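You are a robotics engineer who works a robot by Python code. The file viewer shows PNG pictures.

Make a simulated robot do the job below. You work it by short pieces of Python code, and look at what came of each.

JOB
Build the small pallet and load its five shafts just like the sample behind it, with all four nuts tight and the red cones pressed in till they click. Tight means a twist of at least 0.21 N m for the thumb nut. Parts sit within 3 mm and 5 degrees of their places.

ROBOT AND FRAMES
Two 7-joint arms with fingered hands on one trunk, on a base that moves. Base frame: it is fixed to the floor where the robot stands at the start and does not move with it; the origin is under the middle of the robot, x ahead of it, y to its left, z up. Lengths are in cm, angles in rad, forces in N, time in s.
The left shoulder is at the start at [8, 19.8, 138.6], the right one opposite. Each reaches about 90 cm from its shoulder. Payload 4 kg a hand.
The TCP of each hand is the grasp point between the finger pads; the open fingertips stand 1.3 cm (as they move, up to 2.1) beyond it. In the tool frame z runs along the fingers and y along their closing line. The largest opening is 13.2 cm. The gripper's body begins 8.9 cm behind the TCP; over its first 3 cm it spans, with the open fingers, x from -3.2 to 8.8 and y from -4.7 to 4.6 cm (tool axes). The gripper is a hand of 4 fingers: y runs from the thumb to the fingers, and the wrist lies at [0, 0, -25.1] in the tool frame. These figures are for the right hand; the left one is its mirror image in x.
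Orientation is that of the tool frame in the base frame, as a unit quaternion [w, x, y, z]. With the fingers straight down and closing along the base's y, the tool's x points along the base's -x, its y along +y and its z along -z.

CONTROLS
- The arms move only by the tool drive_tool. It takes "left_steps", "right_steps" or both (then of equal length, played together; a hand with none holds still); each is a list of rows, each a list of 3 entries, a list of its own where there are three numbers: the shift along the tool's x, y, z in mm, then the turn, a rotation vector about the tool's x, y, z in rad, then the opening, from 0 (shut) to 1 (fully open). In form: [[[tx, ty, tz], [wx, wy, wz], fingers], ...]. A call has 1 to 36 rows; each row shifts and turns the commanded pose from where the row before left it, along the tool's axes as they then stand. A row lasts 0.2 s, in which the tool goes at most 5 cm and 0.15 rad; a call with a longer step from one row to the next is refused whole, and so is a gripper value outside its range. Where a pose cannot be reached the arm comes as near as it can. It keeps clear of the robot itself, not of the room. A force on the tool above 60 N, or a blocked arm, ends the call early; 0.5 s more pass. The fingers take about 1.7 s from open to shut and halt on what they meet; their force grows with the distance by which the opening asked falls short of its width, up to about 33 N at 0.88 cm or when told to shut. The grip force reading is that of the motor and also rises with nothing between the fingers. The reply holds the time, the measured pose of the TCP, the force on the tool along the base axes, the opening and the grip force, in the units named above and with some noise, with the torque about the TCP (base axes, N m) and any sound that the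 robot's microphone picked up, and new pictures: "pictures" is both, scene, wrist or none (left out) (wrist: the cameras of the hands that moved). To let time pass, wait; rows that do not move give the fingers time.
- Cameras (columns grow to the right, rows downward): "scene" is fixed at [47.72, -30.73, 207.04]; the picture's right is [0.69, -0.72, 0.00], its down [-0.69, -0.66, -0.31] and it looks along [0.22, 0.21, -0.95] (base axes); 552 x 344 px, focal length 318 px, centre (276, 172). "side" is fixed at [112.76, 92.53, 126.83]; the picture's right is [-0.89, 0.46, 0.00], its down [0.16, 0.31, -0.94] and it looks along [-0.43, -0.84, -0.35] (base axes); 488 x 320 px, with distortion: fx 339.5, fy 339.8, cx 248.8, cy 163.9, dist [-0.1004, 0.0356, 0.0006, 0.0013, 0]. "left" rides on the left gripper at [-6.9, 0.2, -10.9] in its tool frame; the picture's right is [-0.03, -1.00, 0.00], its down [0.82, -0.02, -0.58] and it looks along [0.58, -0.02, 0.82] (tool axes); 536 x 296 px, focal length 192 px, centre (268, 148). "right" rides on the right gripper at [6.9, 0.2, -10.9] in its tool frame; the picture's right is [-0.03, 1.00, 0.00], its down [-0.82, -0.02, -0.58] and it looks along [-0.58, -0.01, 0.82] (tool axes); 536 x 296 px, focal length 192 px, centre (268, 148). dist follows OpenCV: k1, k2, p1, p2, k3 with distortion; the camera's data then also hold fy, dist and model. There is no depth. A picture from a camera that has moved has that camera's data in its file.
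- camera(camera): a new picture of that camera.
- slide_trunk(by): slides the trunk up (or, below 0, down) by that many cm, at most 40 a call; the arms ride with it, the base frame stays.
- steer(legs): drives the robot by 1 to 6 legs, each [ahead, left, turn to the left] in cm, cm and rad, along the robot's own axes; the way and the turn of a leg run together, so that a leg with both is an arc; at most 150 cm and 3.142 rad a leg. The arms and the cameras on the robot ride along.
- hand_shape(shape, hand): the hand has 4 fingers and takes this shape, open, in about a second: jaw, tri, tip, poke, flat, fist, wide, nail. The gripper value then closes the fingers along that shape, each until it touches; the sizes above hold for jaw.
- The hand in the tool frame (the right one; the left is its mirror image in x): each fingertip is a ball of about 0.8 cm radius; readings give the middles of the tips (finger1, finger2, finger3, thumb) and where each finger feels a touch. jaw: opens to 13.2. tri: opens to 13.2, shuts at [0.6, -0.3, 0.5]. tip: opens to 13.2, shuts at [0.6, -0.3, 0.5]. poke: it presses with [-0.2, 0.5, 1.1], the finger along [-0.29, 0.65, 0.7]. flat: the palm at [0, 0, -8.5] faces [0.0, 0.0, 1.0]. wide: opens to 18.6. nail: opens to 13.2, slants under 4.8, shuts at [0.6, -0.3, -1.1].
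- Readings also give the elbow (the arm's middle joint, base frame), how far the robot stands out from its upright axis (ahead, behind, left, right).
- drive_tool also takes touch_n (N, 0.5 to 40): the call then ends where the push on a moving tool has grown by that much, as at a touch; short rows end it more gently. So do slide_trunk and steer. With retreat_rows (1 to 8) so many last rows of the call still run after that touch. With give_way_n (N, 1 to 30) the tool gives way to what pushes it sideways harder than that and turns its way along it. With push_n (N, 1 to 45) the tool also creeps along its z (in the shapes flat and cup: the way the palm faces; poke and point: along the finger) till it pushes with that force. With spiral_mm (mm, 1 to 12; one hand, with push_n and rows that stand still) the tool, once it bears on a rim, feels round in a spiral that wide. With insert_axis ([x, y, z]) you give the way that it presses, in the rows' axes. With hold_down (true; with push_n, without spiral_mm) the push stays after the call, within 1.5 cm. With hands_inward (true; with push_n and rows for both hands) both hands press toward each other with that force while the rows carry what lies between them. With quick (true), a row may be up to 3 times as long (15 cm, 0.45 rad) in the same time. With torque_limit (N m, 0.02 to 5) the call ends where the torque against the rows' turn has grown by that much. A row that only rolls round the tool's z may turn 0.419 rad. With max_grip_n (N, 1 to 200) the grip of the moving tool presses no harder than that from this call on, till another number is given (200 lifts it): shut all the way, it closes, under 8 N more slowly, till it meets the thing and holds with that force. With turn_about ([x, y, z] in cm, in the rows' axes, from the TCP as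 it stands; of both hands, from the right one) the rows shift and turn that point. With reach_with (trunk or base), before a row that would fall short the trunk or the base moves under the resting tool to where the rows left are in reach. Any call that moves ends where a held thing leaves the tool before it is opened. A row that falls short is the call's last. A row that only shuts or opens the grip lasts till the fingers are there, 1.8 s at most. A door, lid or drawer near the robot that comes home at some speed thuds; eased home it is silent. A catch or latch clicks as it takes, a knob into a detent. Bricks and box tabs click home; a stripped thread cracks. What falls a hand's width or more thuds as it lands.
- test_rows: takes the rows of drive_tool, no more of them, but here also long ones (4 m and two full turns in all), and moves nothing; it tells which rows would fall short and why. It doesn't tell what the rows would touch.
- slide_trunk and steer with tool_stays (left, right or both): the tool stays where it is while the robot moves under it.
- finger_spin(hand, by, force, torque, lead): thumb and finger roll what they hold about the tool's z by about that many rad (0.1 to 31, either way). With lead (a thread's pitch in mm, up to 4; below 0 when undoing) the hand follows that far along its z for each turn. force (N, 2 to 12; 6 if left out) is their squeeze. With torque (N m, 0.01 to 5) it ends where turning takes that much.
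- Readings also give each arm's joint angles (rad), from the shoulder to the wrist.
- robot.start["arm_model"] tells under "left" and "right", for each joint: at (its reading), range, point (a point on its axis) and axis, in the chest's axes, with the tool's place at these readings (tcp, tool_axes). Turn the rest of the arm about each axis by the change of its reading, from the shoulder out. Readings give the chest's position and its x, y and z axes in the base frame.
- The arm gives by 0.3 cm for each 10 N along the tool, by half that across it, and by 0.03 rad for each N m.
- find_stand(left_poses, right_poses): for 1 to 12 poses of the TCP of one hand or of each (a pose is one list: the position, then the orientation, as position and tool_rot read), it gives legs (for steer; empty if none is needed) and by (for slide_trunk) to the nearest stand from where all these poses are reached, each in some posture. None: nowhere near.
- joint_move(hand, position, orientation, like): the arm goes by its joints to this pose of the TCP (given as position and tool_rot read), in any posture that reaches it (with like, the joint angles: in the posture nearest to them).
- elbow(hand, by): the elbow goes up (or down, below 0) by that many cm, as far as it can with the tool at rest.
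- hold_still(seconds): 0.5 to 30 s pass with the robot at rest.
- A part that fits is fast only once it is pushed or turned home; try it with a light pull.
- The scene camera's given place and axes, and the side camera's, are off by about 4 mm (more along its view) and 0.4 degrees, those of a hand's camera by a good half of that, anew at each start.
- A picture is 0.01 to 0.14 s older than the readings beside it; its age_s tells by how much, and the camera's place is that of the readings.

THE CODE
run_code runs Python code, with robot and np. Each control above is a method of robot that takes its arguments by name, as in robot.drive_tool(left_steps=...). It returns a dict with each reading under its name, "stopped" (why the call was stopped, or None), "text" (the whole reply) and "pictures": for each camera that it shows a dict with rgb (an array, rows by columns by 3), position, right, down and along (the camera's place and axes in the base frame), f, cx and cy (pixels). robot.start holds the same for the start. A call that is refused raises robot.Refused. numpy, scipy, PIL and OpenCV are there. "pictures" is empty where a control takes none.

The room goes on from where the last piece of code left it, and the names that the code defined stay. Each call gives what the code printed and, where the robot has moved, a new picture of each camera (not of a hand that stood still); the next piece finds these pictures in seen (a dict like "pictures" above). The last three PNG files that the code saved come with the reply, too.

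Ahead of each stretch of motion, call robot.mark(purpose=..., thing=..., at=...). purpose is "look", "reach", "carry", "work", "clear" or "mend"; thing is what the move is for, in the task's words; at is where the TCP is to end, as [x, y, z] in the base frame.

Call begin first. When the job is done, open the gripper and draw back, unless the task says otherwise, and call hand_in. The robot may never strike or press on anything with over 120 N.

Request:
begin()

```text
The code runs in /workdir/runs/start0.
clock: 0.0
left_position: [35.33, 16.12, 98.66]
left_tool_rot: [0.0, 0.0, 1.0, 0.0]
left_ft_force: [0.8, -0.4, 0.5]
left_torque: [0.04, 0.01, 0.01]
left_finger_gap: 13.2
left_grip_force: 0.0
left_shape: jaw
left_fingertips: [[-1.76, 7.39, 0.49], [1.8, 7.44, 0.45], [1.8, -7.35, 0.47], [-1.81, -7.31, 0.51]]
left_joint angles: [-0.127, -0.92, 1.422, 1.466, 2.091, 2.583, -2.492]
left_elbow: [5.99, 20.07, 115.51]
right_position: [43.96, -13.14, 105.39]
right_tool_rot: [-0.001, 0.0, 1.0, 0.0]
right_ft_force: [-0.1, 0.8, -0.1]
right_torque: [0.0, 0.0, 0.01]
right_finger_gap: 13.19
right_grip_force: 0.1
right_shape: jaw
right_fingertips: [[1.83, 7.4, 0.51], [-1.82, 7.43, 0.55], [-1.85, -7.4, 0.49], [1.83, -7.4, 0.48]]
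right_joint angles: [-0.178, -0.55, 1.628, 0.977, 1.864, 2.841, 0.473]
right_elbow: [15.44, -18.16, 119.6]
trunk travel left (down, up): [-79.5, 4.5]
robot x, y, heading: [-0.23, 0.38, -0.002]
stands out: [49.9, 27.5, 27.5, 27.6]
chest position: [0.06, 0.06, 138.51]
chest axes: [[1.0, 0.0, -0.0012], [0.0, 1.0, -0.0001], [0.0012, 0.0001, 1.0]]
at 0 s; pictures: scene, right, left, side
```

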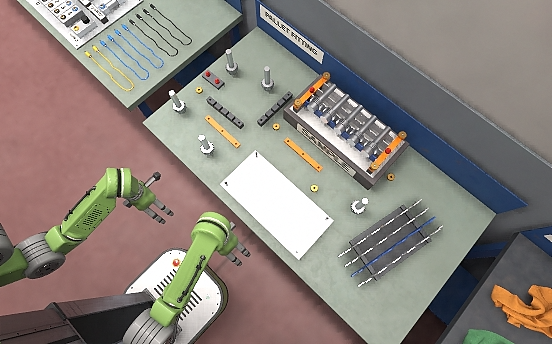

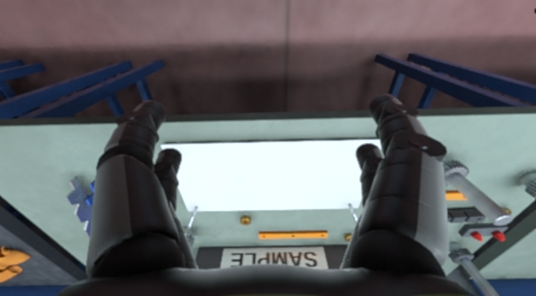

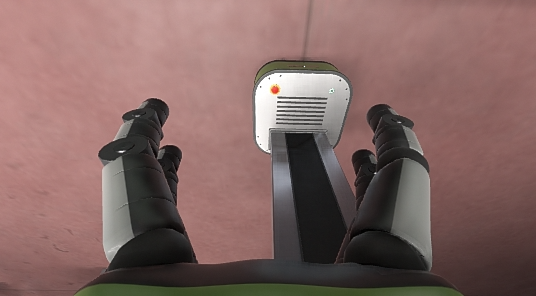

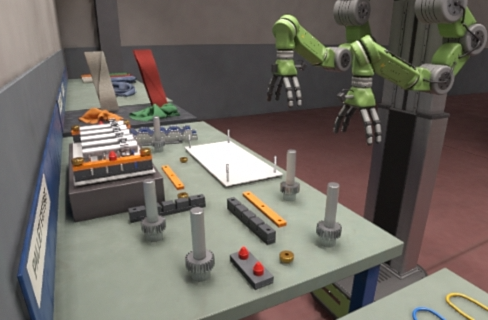

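```python
import numpy as np, cv2
from PIL import Image
print(robot.start.keys())
P=robot.start['pictures']
for k,v in P.items():
    print(k,{a:(b if a!='rgb' else b.shape) for a,b in v.items()})
def crop(pic,box,s,name):
    im=Image.fromarray(pic['rgb'] if isinstance(pic,dict) else pic).crop(box)
    im=im.resize((int(im.width*s),int(im.height*s)),Image.LANCZOS); im.save(name)
crop(P['scene'],(150,30,460,310),4,'a.png')
crop(P['side'],(50,100,370,310),4,'b.png')
print(robot.start['arm_model'])
```

```text
dict_keys(['stopped', 'text', 'clock', 'left_position', 'left_tool_rot', 'left_ft_force', 'left_torque', 'left_finger_gap', 'left_grip_force', 'left_shape', 'left_fingertips', 'left_joint angles', 'left_elbow', 'right_position', 'right_tool_rot', 'right_ft_force', 'right_torque', 'right_finger_gap', 'right_grip_force', 'right_shape', 'right_fingertips', 'right_joint angles', 'right_elbow', 'trunk travel left (down, up)', 'robot x, y, heading', 'stands out', 'chest position', 'chest axes', 'pictures', 'arm_model'])
scene {'position': array([ 47.72, -30.73, 207.04]), 'right': array([ 0.6945, -0.7195,  0.    ]), 'down': array([-0.685 , -0.6612, -0.3058]), 'along': array([ 0.22  ,  0.2124, -0.9521]), 'f': 318.3, 'cx': 276.0, 'cy': 172.0, 'age_s': 0.059, 'rgb': (344, 552, 3)}
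right {'position': array([ 37.11, -13.3 , 116.28]), 'right': array([ 2.650e-02,  9.997e-01, -1.000e-04]), 'down': array([ 0.8166, -0.0216,  0.5768]), 'along': array([ 0.5766, -0.0153, -0.8168]), 'f': 192.4, 'cx': 268.0, 'cy': 148.0, 'age_s': 0.048, 'rgb': (296, 536, 3)}
left {'position': array([ 42.38,  16.52, 109.48]), 'right': array([ 0.0252, -0.9997,  0.0018]), 'down': array([-0.8159, -0.0195,  0.5778]), 'along': array([-0.5776, -0.0161, -0.8162]), 'f': 192.4, 'cx': 268.0, 'cy': 148.0, 'age_s': 0.051, 'rgb': (296, 536, 3)}
side {'position': array([112.76,  92.53, 126.83]), 'right': array([-0.89 ,  0.456,  0.   ]), 'down': array([ 0.1575,  0.3074, -0.9385]), 'along': array([-0.4279, -0.8352, -0.3454]), 'f': 339.5, 'cx': 248.8, 'cy': 163.9, 'fy': 339.8, 'dist': array([-0.1004,  0.0356,  0.0006,  0.0013,  0.    ]), 'model': 'radial', 'age_s': 0.107, 'rgb': (320, 488, 3)}
{'left': {'at': [-0.12793, -0.92014, 1.42244, 1.4652, 2.09143, 2.58344, -2.4932], 'range': [[-1.8675, 1.8675], [-1.15192, 2.16421], [-0.45379, 1.65806], [0.03491, 2.56563], [-2.86234, 2.86234], [-2.86234, 2.86234], [-3.00197, 3.00197]], 'point': [[7.83, 19.74, 10.03], [7.84, 19.74, 0.02], [-5.4, 21.45, -10.16], [5.76, 20.01, -23.14], [16.07, 18.69, -22.68], [35.04, 16.24, -14.64], [35.06, 16.24, -21.64]], 'axis': [[-0.0012, -0.0001, 1.0], [-0.1277, -0.9918, -0.0002], [-0.1277, -0.9918, -0.0002], [-0.1277, -0.9918, -0.0002], [-0.9144, 0.1178, -0.3874], [-0.691, 0.5231, 0.4989], [-0.0016, 0.0003, 1.0]], 'slides': [False, False, False, False, False, False, False], 'tcp': [35.08, 16.24, -39.77], 'tool_axes': [[-1.0, 0.0, -0.0016], [0.0, 1.0, -0.0003], [0.0016, -0.0003, -1.0]]}, 'right': {'at': [-0.17837, -0.54891, 1.62787, 0.97686, 1.86454, 2.84157, 0.47211], 'range': [[-1.8675, 1.8675], [-1.15192, 2.16421],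 [-0.45379, 1.65806], [0.03491, 2.56563], [-2.86234, 2.86234], [-2.86234, 2.86234], [-3.00197, 3.00197]], 'point': [[7.83, -19.77, 10.03], [7.84, -19.76, 0.02], [-0.77, -21.32, -14.32], [15.48, -18.39, -19.05], [25.63, -16.56, -17.67], [43.68, -13.3, -7.98], [43.69, -13.3, -14.98]], 'axis': [[0.0012, 0.0001, -1.0], [0.1775, -0.9841, 0.0001], [0.1775, -0.9841, 0.0001], [0.1775, -0.9841, 0.0001], [0.87, 0.157, 0.4673], [0.7719, 0.3938, -0.4991], [0.0013, 0.0003, -1.0]], 'slides': [False, False, False, False, False, False, False], 'tcp': [43.72, -13.29, -33.11], 'tool_axes': [[-1.0, 0.0002, -0.0013], [0.0002, 1.0, 0.0003], [0.0013, 0.0003, -1.0]]}}
at 0 s; pictures: a.png, b.png
```

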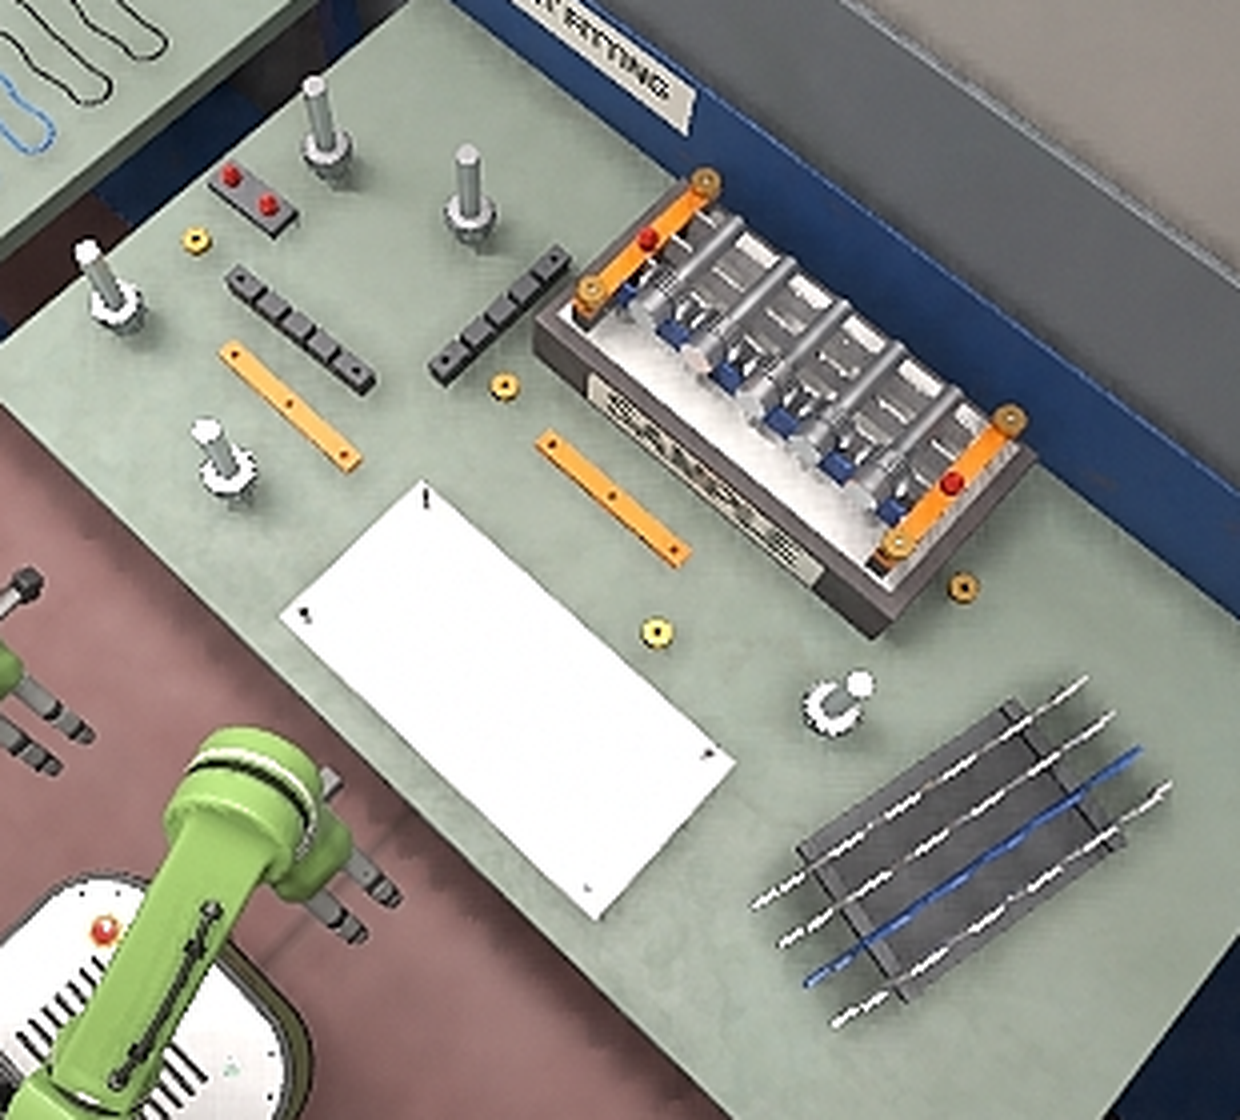

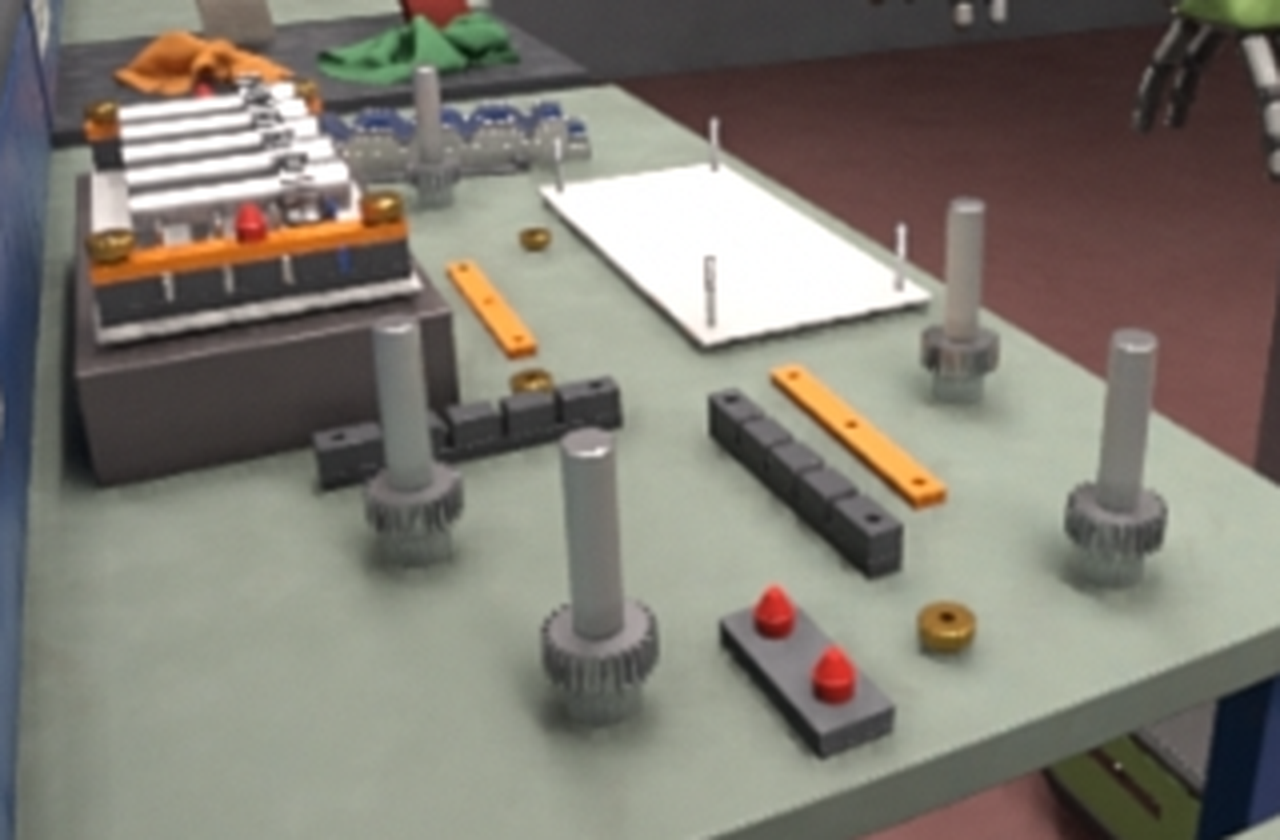

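```python
def avg(cam,n=8):
    ps=[]
    for i in range(n):
        r=robot.camera(camera=cam); ps.append(r['pictures'][cam])
    p=dict(ps[-1]); p['rgb']=np.clip(np.mean([q['rgb'].astype(float) for q in ps],0)+.5,0,255).astype(np.uint8)
    for k in ['position','right','down','along']:
        p[k]=np.mean([q[k] for q in ps],0)
    return p,r
S0,r=avg('scene',12); print(r['text'])
D0,r=avg('side',12)
R0,r=avg('right',8)
print(r.get('clock'))
crop(S0,(275,65,420,195),9,'a.png')
crop(D0,(60,110,210,225),9,'b.png')
crop(S0,(330,190,450,295),10,'c.png')
```

```text
taken
None
at 0 s; pictures: a.png, b.png, c.png
```

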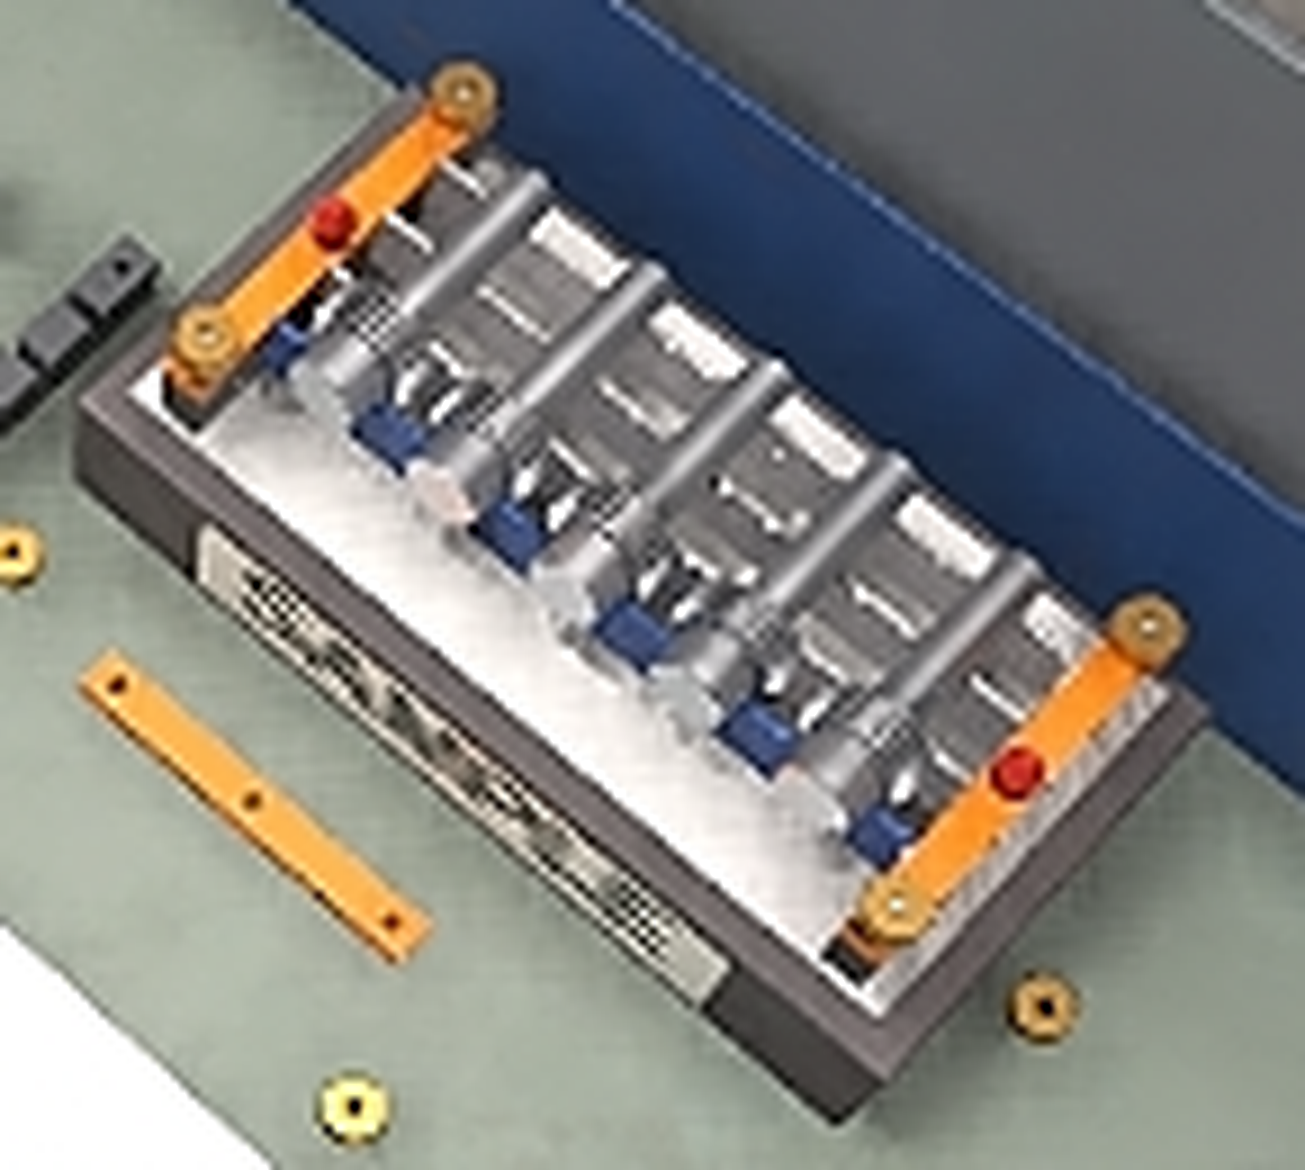

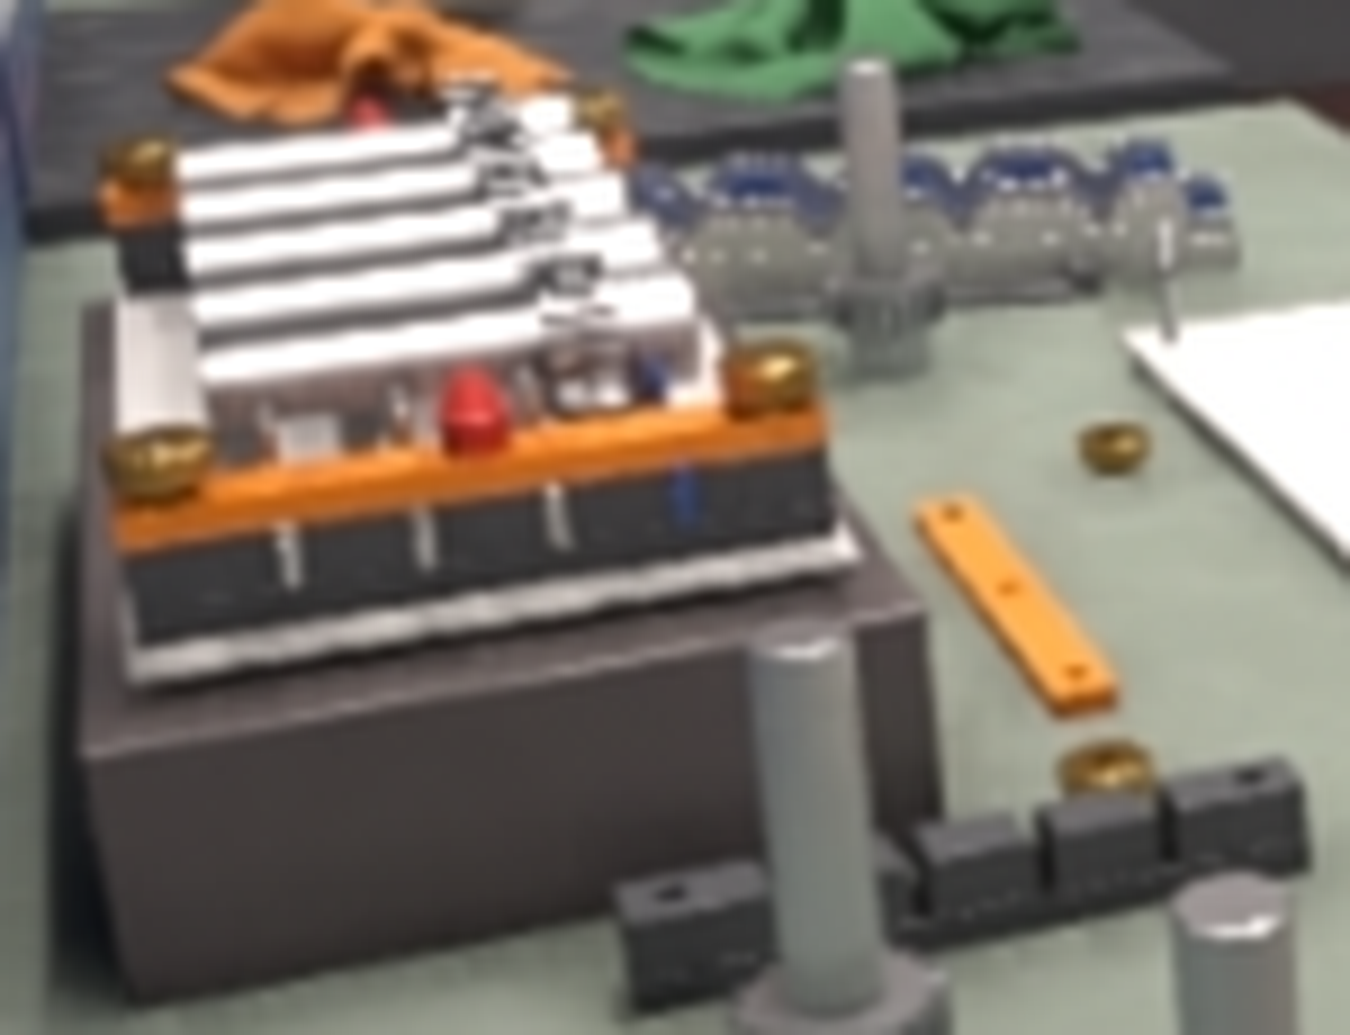

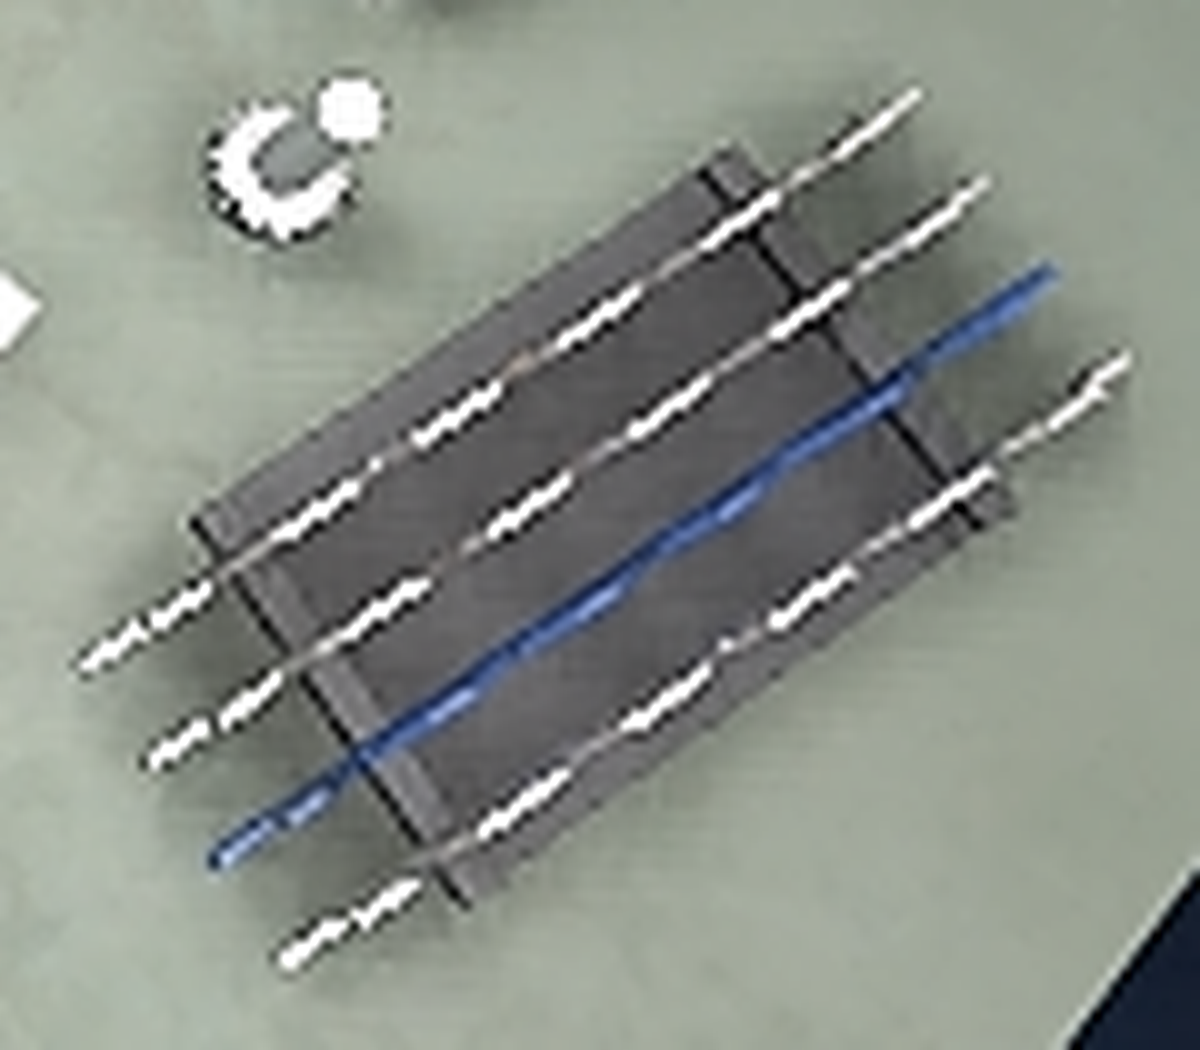

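```python
from scipy.spatial.transform import Rotation as Rot
from scipy.optimize import least_squares
from PIL import ImageDraw
def ray(p,u,v):
    if 'dist' in p:
        K=np.array([[p['f'],0,p['cx']],[0,p['fy'],p['cy']],[0,0,1.]])
        x,y=cv2.undistortPoints(np.array([[[u,v]]],float),K,np.array(p['dist'],float))[0,0]
    else:
        x,y=(u-p['cx'])/p['f'],(v-p['cy'])/p['f']
    d=x*p['right']+y*p['down']+p['along']; return d/np.linalg.norm(d)
def proj(p,X):
    X=np.asarray(X,float); d=X-p['position']
    z=d@p['along']; x=d@p['right']/z; y=d@p['down']/z
    if 'dist' in p:
        k1,k2,p1,p2,k3=p['dist']; r2=x*x+y*y; g=1+k1*r2+k2*r2*r2+k3*r2**3
        x,y=x*g+2*p1*x*y+p2*(r2+2*x*x), y*g+p1*(r2+2*y*y)+2*p2*x*y
        return np.stack([p['f']*x+p['cx'],p['fy']*y+p['cy']],-1)
    return np.stack([p['f']*x+p['cx'],p['f']*y+p['cy']],-1)
def onz(p,u,v,z):
    d=ray(p,u,v); return p['position']+d*(z-p['position'][2])/d[2]
def tri(*obs):
    A=np.zeros((3,3));b=np.zeros(3)
    for p,u,v in obs:
        d=ray(p,u,v);M=np.eye(3)-np.outer(d,d);A+=M;b+=M@p['position']
    X=np.linalg.solve(A,b)
    return X,[np.round(proj(p,X)-[u,v],1) for p,u,v in obs]
def view(pic,box,s,name,pts=None,lines=None,step=10,gain=1.0,gamma=1.0,interp=Image.BICUBIC):
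    rgb=pic['rgb']
    if gain!=1 or gamma!=1: rgb=np.clip(255*(rgb/255.*gain)**gamma,0,255).astype(np.uint8)
    im=Image.fromarray(rgb).crop(box); im=im.resize((int(im.width*s),int(im.height*s)),interp)
    d=ImageDraw.Draw(im)
    for u in range((box[0]//step+1)*step,box[2],step):
        x=(u-box[0])*s; d.line([x,0,x,8],fill=(255,255,0)); d.text((x+2,8),str(u),fill=(255,255,0))
    for v in range((box[1]//step+1)*step,box[3],step):
        y=(v-box[1])*s; d.line([0,y,8,y],fill=(255,255,0)); d.text((10,y-5),str(v),fill=(255,255,0))
    if pts is not None:
        for X in pts:
            u,v=proj(pic,X) if len(X)==3 else X; x=(u-box[0])*s;y=(v-box[1])*s
            d.line([x-5,y,x+5,y],fill=(255,0,255)); d.line([x,y-5,x,y+5],fill=(255,0,255))
    if lines is not None:
        for L in lines:
            uv=proj(pic,np.array(L)); d.line([((u-box[0])*s,(v-box[1])*s) for u,v in uv],fill=(0,255,255))
    im.save(name)
np.set_printoptions(precision=2,suppress=True,linewidth=150)
sc=lambda X,Y:(150+X/4,30+Y/4); sd=lambda X,Y:(50+X/4,100+Y/4)
feat={'o1a':((234,355),(920,482)),'o1m':((290,403),(851,424)),'o1b':((343,454),(791,376)),
'o2a':((552,443),(519,340)),'o2m':((612,495),(489,301)),'o2b':((674,549),(464,268)),
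'b1a':((240,278),(874,519)),'b1b':((357,371),(731,398)),'b2a':((445,360),(595,385)),'b2b':((554,258),(337,437)),
'n1':((196,238),(947,617)),'n2':((505,385),(532,376)),'n3':((657,631),(535,233)),
'c1':((231,172),(836,647)),'c2':((268,202),(775,587)),
's1':((87,250),(1134,340)),'s2':((207,431),(967,205)),'s3':((316,86),(588,442)),'s4':((468,155),(396,327)),'s5':((860,684),(427,69)),
'pFL':((278,617),(932,296)),'pBL':((422,479),(704,343)),'pBR':((736,762),(540,189)),'pFR':((598,920),(722,163)),
}
for k,(a,b) in feat.items():
    print(k,*tri((S0,*sc(*a)),(D0,*sd(*b))))
view(S0,(160,40,300,165),9,'a.png')
view(D0,(120,150,350,300),6,'b.png')
view(R0,(0,80,536,296),2.6,'c.png',step=20)
```

```text
o1a [73.24 32.77 86.25] [array([ 1.1, -0.2]), array([ 2. , -0.1])]
o1m [73.44 24.5  86.37] [array([ 0.9, -0.2]), array([ 1.4, -0. ])]
o1b [73.45 16.35 86.36] [array([ 1.2, -0.4]), array([1.9, 0. ])]
o2a [88.96  1.91 86.47] [array([ 0.6, -0.3]), array([0.9, 0.2])]
o2m [88.99 -6.4  86.57] [array([ 0.5, -0.3]), array([0.8, 0.2])]
o2b [ 88.97 -14.73  86.55] [array([ 0.4, -0.2]), array([0.5, 0.1])]
b1a [79.42 37.97 88.21] [array([ 1.2, -0.3]), array([ 2.5, -0.1])]
b1b [80.37 21.27 88.35] [array([ 1. , -0.4]), array([1.7, 0.1])]
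b2a [87.56 15.66 88.39] [array([ 0.9, -0.4]), array([1.7, 0.2])]
b2b [104.11  15.83  88.49] [array([ 0.8, -0.6]), array([1.8, 0.4])]
n1 [79.75 45.77 86.88] [array([ 1.2, -0.2]), array([ 2.6, -0.1])]
n2 [90.2   9.71 87.09] [array([ 0.7, -0.4]), array([1.3, 0.2])]
n3 [ 81.35 -19.23  87.06] [array([ 0.4, -0.2]), array([0.5, 0.1])]
c1 [87.28 47.88 88.98] [array([ 1.1, -0.3]), array([ 2.6, -0. ])]
c2 [87.56 42.28 88.93] [array([ 1.1, -0.3]), array([2.6, 0.1])]
s1 [68.23 44.48 99.13] [array([1.3, 0. ]), array([ 2.3, -0.4])]
s2 [63.49 22.06 99.08] [array([ 1. , -0.2]), array([ 1.4, -0.1])]
s3 [96.71 42.54 99.18] [array([ 0.9, -0.4]), array([2.3, 0.3])]
s4 [101.58  25.84  99.07] [array([ 0.7, -0.5]), array([1.6, 0.4])]
s5 [ 86.38 -36.11  99.24] [array([-0.1,  0.1]), array([-0.1, -0. ])]
pFL [56.9   8.38 86.5 ] [array([ 1.1, -0.2]), array([ 1.4, -0.1])]
pBL [76.92  8.64 86.5 ] [array([ 0.7, -0.3]), array([1.1, 0.1])]
pBR [ 76.88 -33.07  86.71] [array([-0.1,  0. ]), array([-0.1, -0. ])]
pFR [ 57.09 -33.39  86.63] [array([-0.4,  0.2]), array([-0.4, -0. ])]
at 0 s; pictures: a.png, b.png, c.png
```

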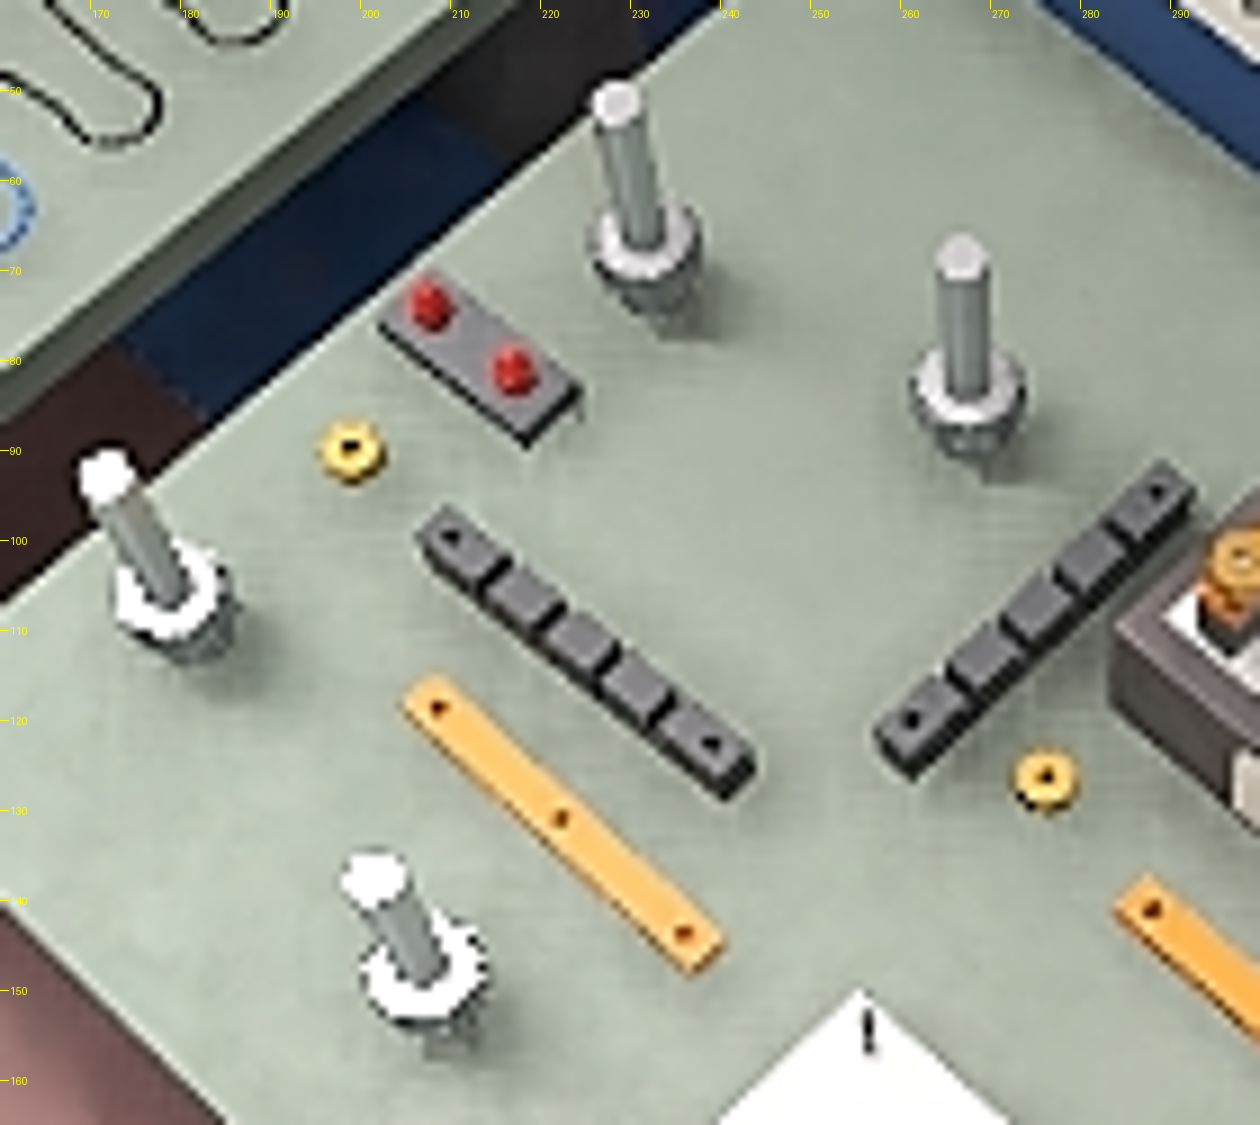

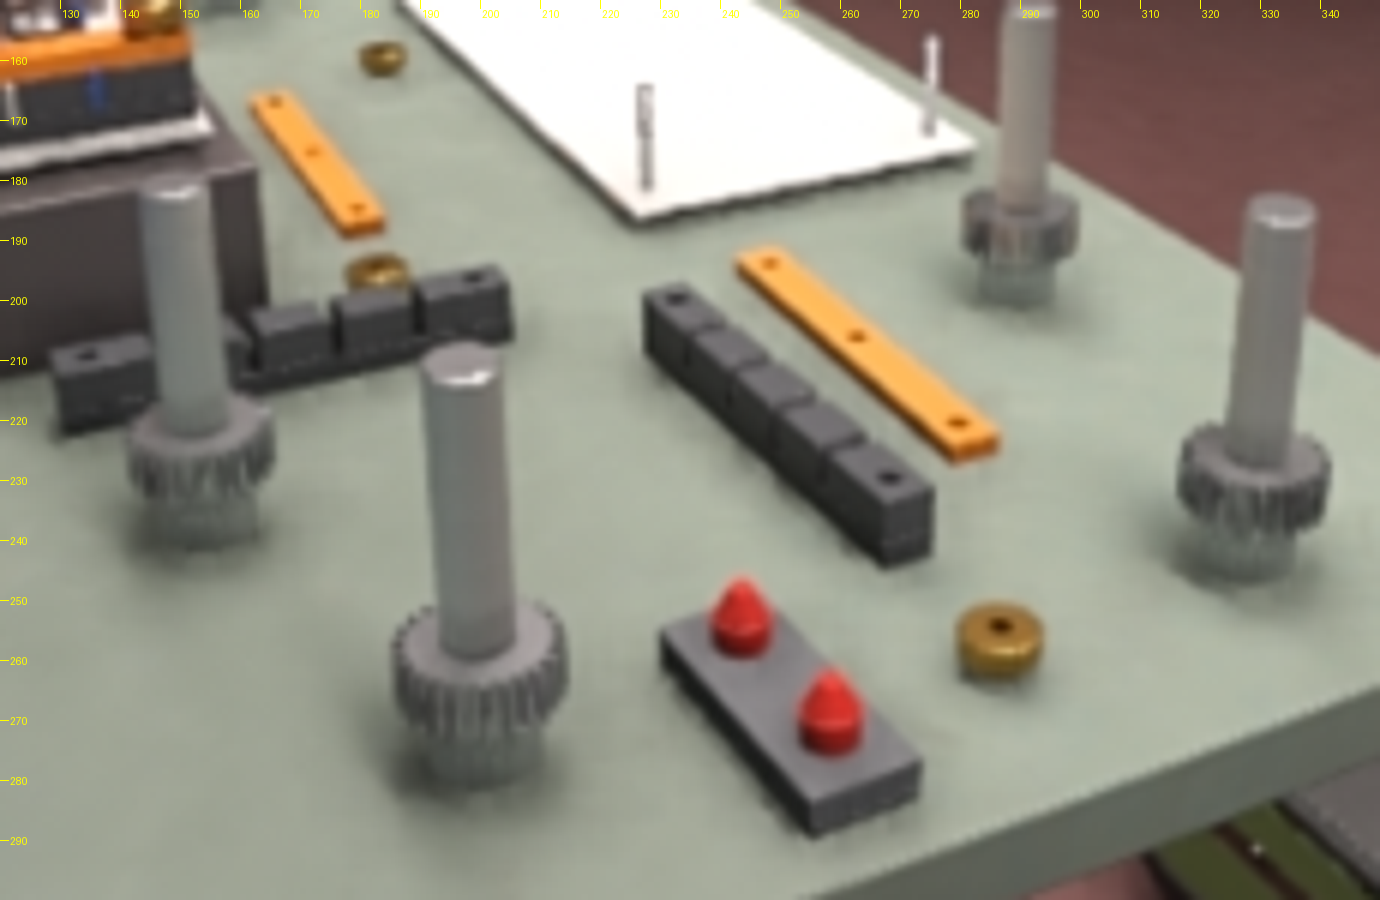

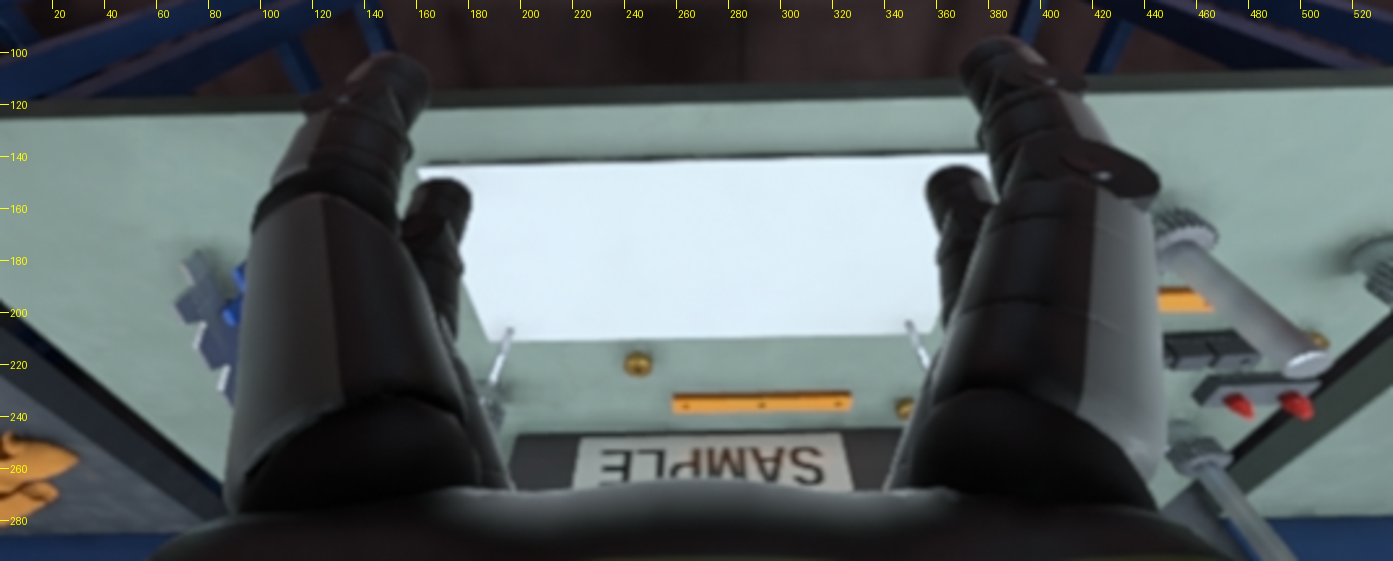

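```python
for i in range(4):
    r=robot.camera(camera='right'); p=r['pictures']['right']; print(r.keys(),p['position'],np.round(p['right'],4).tolist(),p['age_s'])
print(robot.start['right_position'],robot.start['right_tool_rot'],robot.start['left_position'])
def topview(pic,z,xr,yr,s,name,grid=5,pts=None):
    # image: up = +x, left = +y
    H=int((xr[1]-xr[0])*s);W=int((yr[1]-yr[0])*s)
    X=xr[1]-(np.arange(H)+.5)/s; Y=yr[1]-(np.arange(W)+.5)/s
    XX,YY=np.meshgrid(X,Y,indexing='ij')
    uv=proj(pic,np.stack([XX,YY,np.full_like(XX,z)],-1))-.5
    out=cv2.remap(pic['rgb'],uv[...,0].astype(np.float32),uv[...,1].astype(np.float32),cv2.INTER_CUBIC)
    im=Image.fromarray(out); d=ImageDraw.Draw(im)
    for x in np.arange(np.ceil(xr[0]/grid)*grid,xr[1],grid):
        v=(xr[1]-x)*s; d.line([0,v,10,v],fill=(255,255,0)); d.text((12,v-5),'%g'%x,fill=(255,255,0))
    for y in np.arange(np.ceil(yr[0]/grid)*grid,yr[1],grid):
        u=(yr[1]-y)*s; d.line([u,0,u,10],fill=(255,255,0)); d.text((u+2,10),'%g'%y,fill=(255,255,0))
    if pts is not None:
        for X in pts:
            x=(yr[1]-X[1])*s;y=(xr[1]-X[0])*s
            d.line([x-5,y,x+5,y],fill=(255,0,255)); d.line([x,y-5,x,y+5],fill=(255,0,255))
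    if name: im.save(name)
    return out
topview(S0,86,(45,120),(-80,60),10,'a.png')
topview(S0,99,(85,118),(-38,18),24,'b.png')
print([m for m in dir(robot) if not m.startswith('_')])
```

```text
dict_keys(['stopped', 'text', 'taken', 'pictures']) [ 37.11 -13.3  116.28] [0.0265, 0.9997, -0.0001] 0.048
dict_keys(['stopped', 'text', 'taken', 'pictures']) [ 37.11 -13.3  116.28] [0.0265, 0.9997, -0.0001] 0.048
dict_keys(['stopped', 'text', 'taken', 'pictures']) [ 37.11 -13.3  116.28] [0.0265, 0.9997, -0.0001] 0.048
dict_keys(['stopped', 'text', 'taken', 'pictures']) [ 37.11 -13.3  116.28] [0.0265, 0.9997, -0.0001] 0.048
[43.96, -13.14, 105.39] [-0.001, 0.0, 1.0, 0.0] [35.33, 16.12, 98.66]
['Refused', 'start']
at 0 s; pictures: a.png, b.png
```

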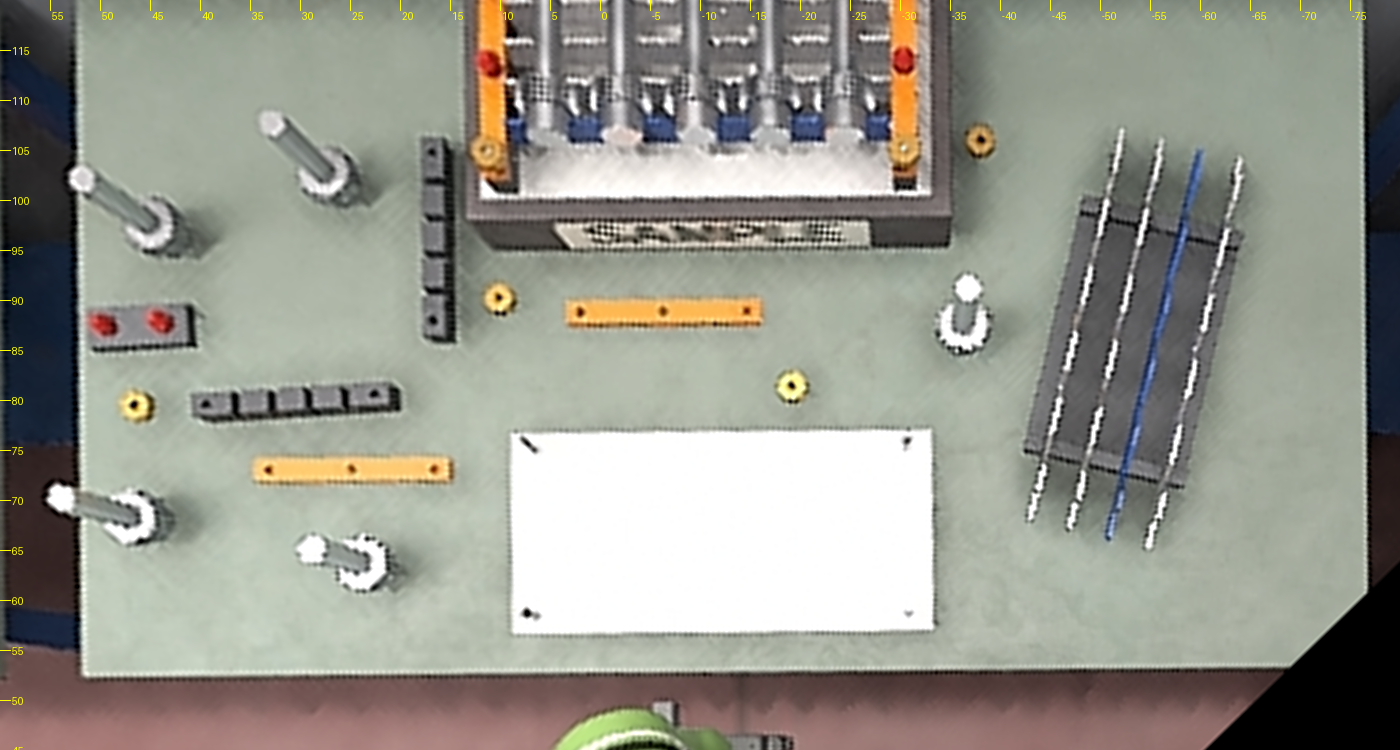

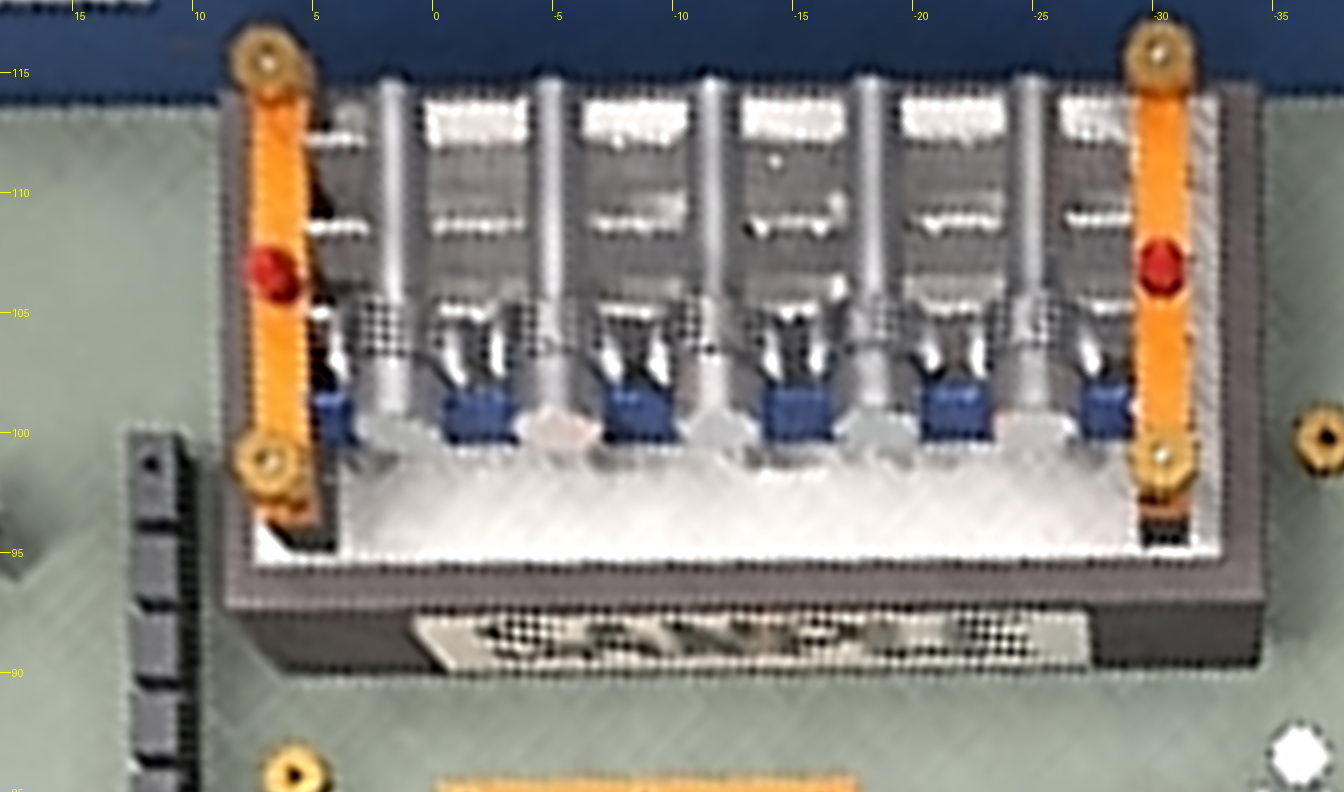

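```python
view(D0,(0,0,488,320),2.8,'a.png',step=20)
view(R0,(0,0,536,150),2.6,'b.png',step=20,gamma=0.5)
view(S0,(0,120,330,344),4,'c.png',step=20,gamma=0.8)
RD=np.diag([-1.,1,-1])
def Rdown(psi,tilt=0):  # tilt>0: fingers lean to the hand's +x(base, at psi=0)
    return Rot.from_euler('z',psi).as_matrix()@Rot.from_euler('y',-tilt).as_matrix()@RD
def quat(R):
    q=Rot.from_matrix(R).as_quat(); return [float(q[3]),float(q[0]),float(q[1]),float(q[2])]
def mat(q): return Rot.from_quat([q[1],q[2],q[3],q[0]]).as_matrix()
def pose(p,R): return [float(x) for x in p]+quat(R)
pi=np.pi
L=[pose((79.9,29.6,87.5),Rdown(pi/2)),pose((95.8,15.7,87.5),Rdown(pi)),pose((87.3,47.9,88),Rdown(pi)),pose((58.6,6.3,91),Rdown(pi)),pose((67,-31,88),Rdown(pi)),pose((67,6.3,88),Rdown(pi)),pose((96.7,42.5,94),Rdown(pi,-1.0))]
Rr=[pose((85,-58,89),Rdown(-.23)),pose((103.5,-37,87),Rdown(0)),pose((58.6,-31,91),Rdown(0)),pose((61.5,-12,90),Rdown(-pi/2)),pose((89,-6.4,87),Rdown(-pi/2))]
print(robot.find_stand(left_poses=L,right_poses=Rr)['text'])
print(robot.find_stand(left_poses=L,right_poses=Rr[:1]+Rr[2:])['text'])
```

```text
legs: None
by: None
legs: None
by: None
at 0 s; pictures: scene, side, a.png, b.png, c.png
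```

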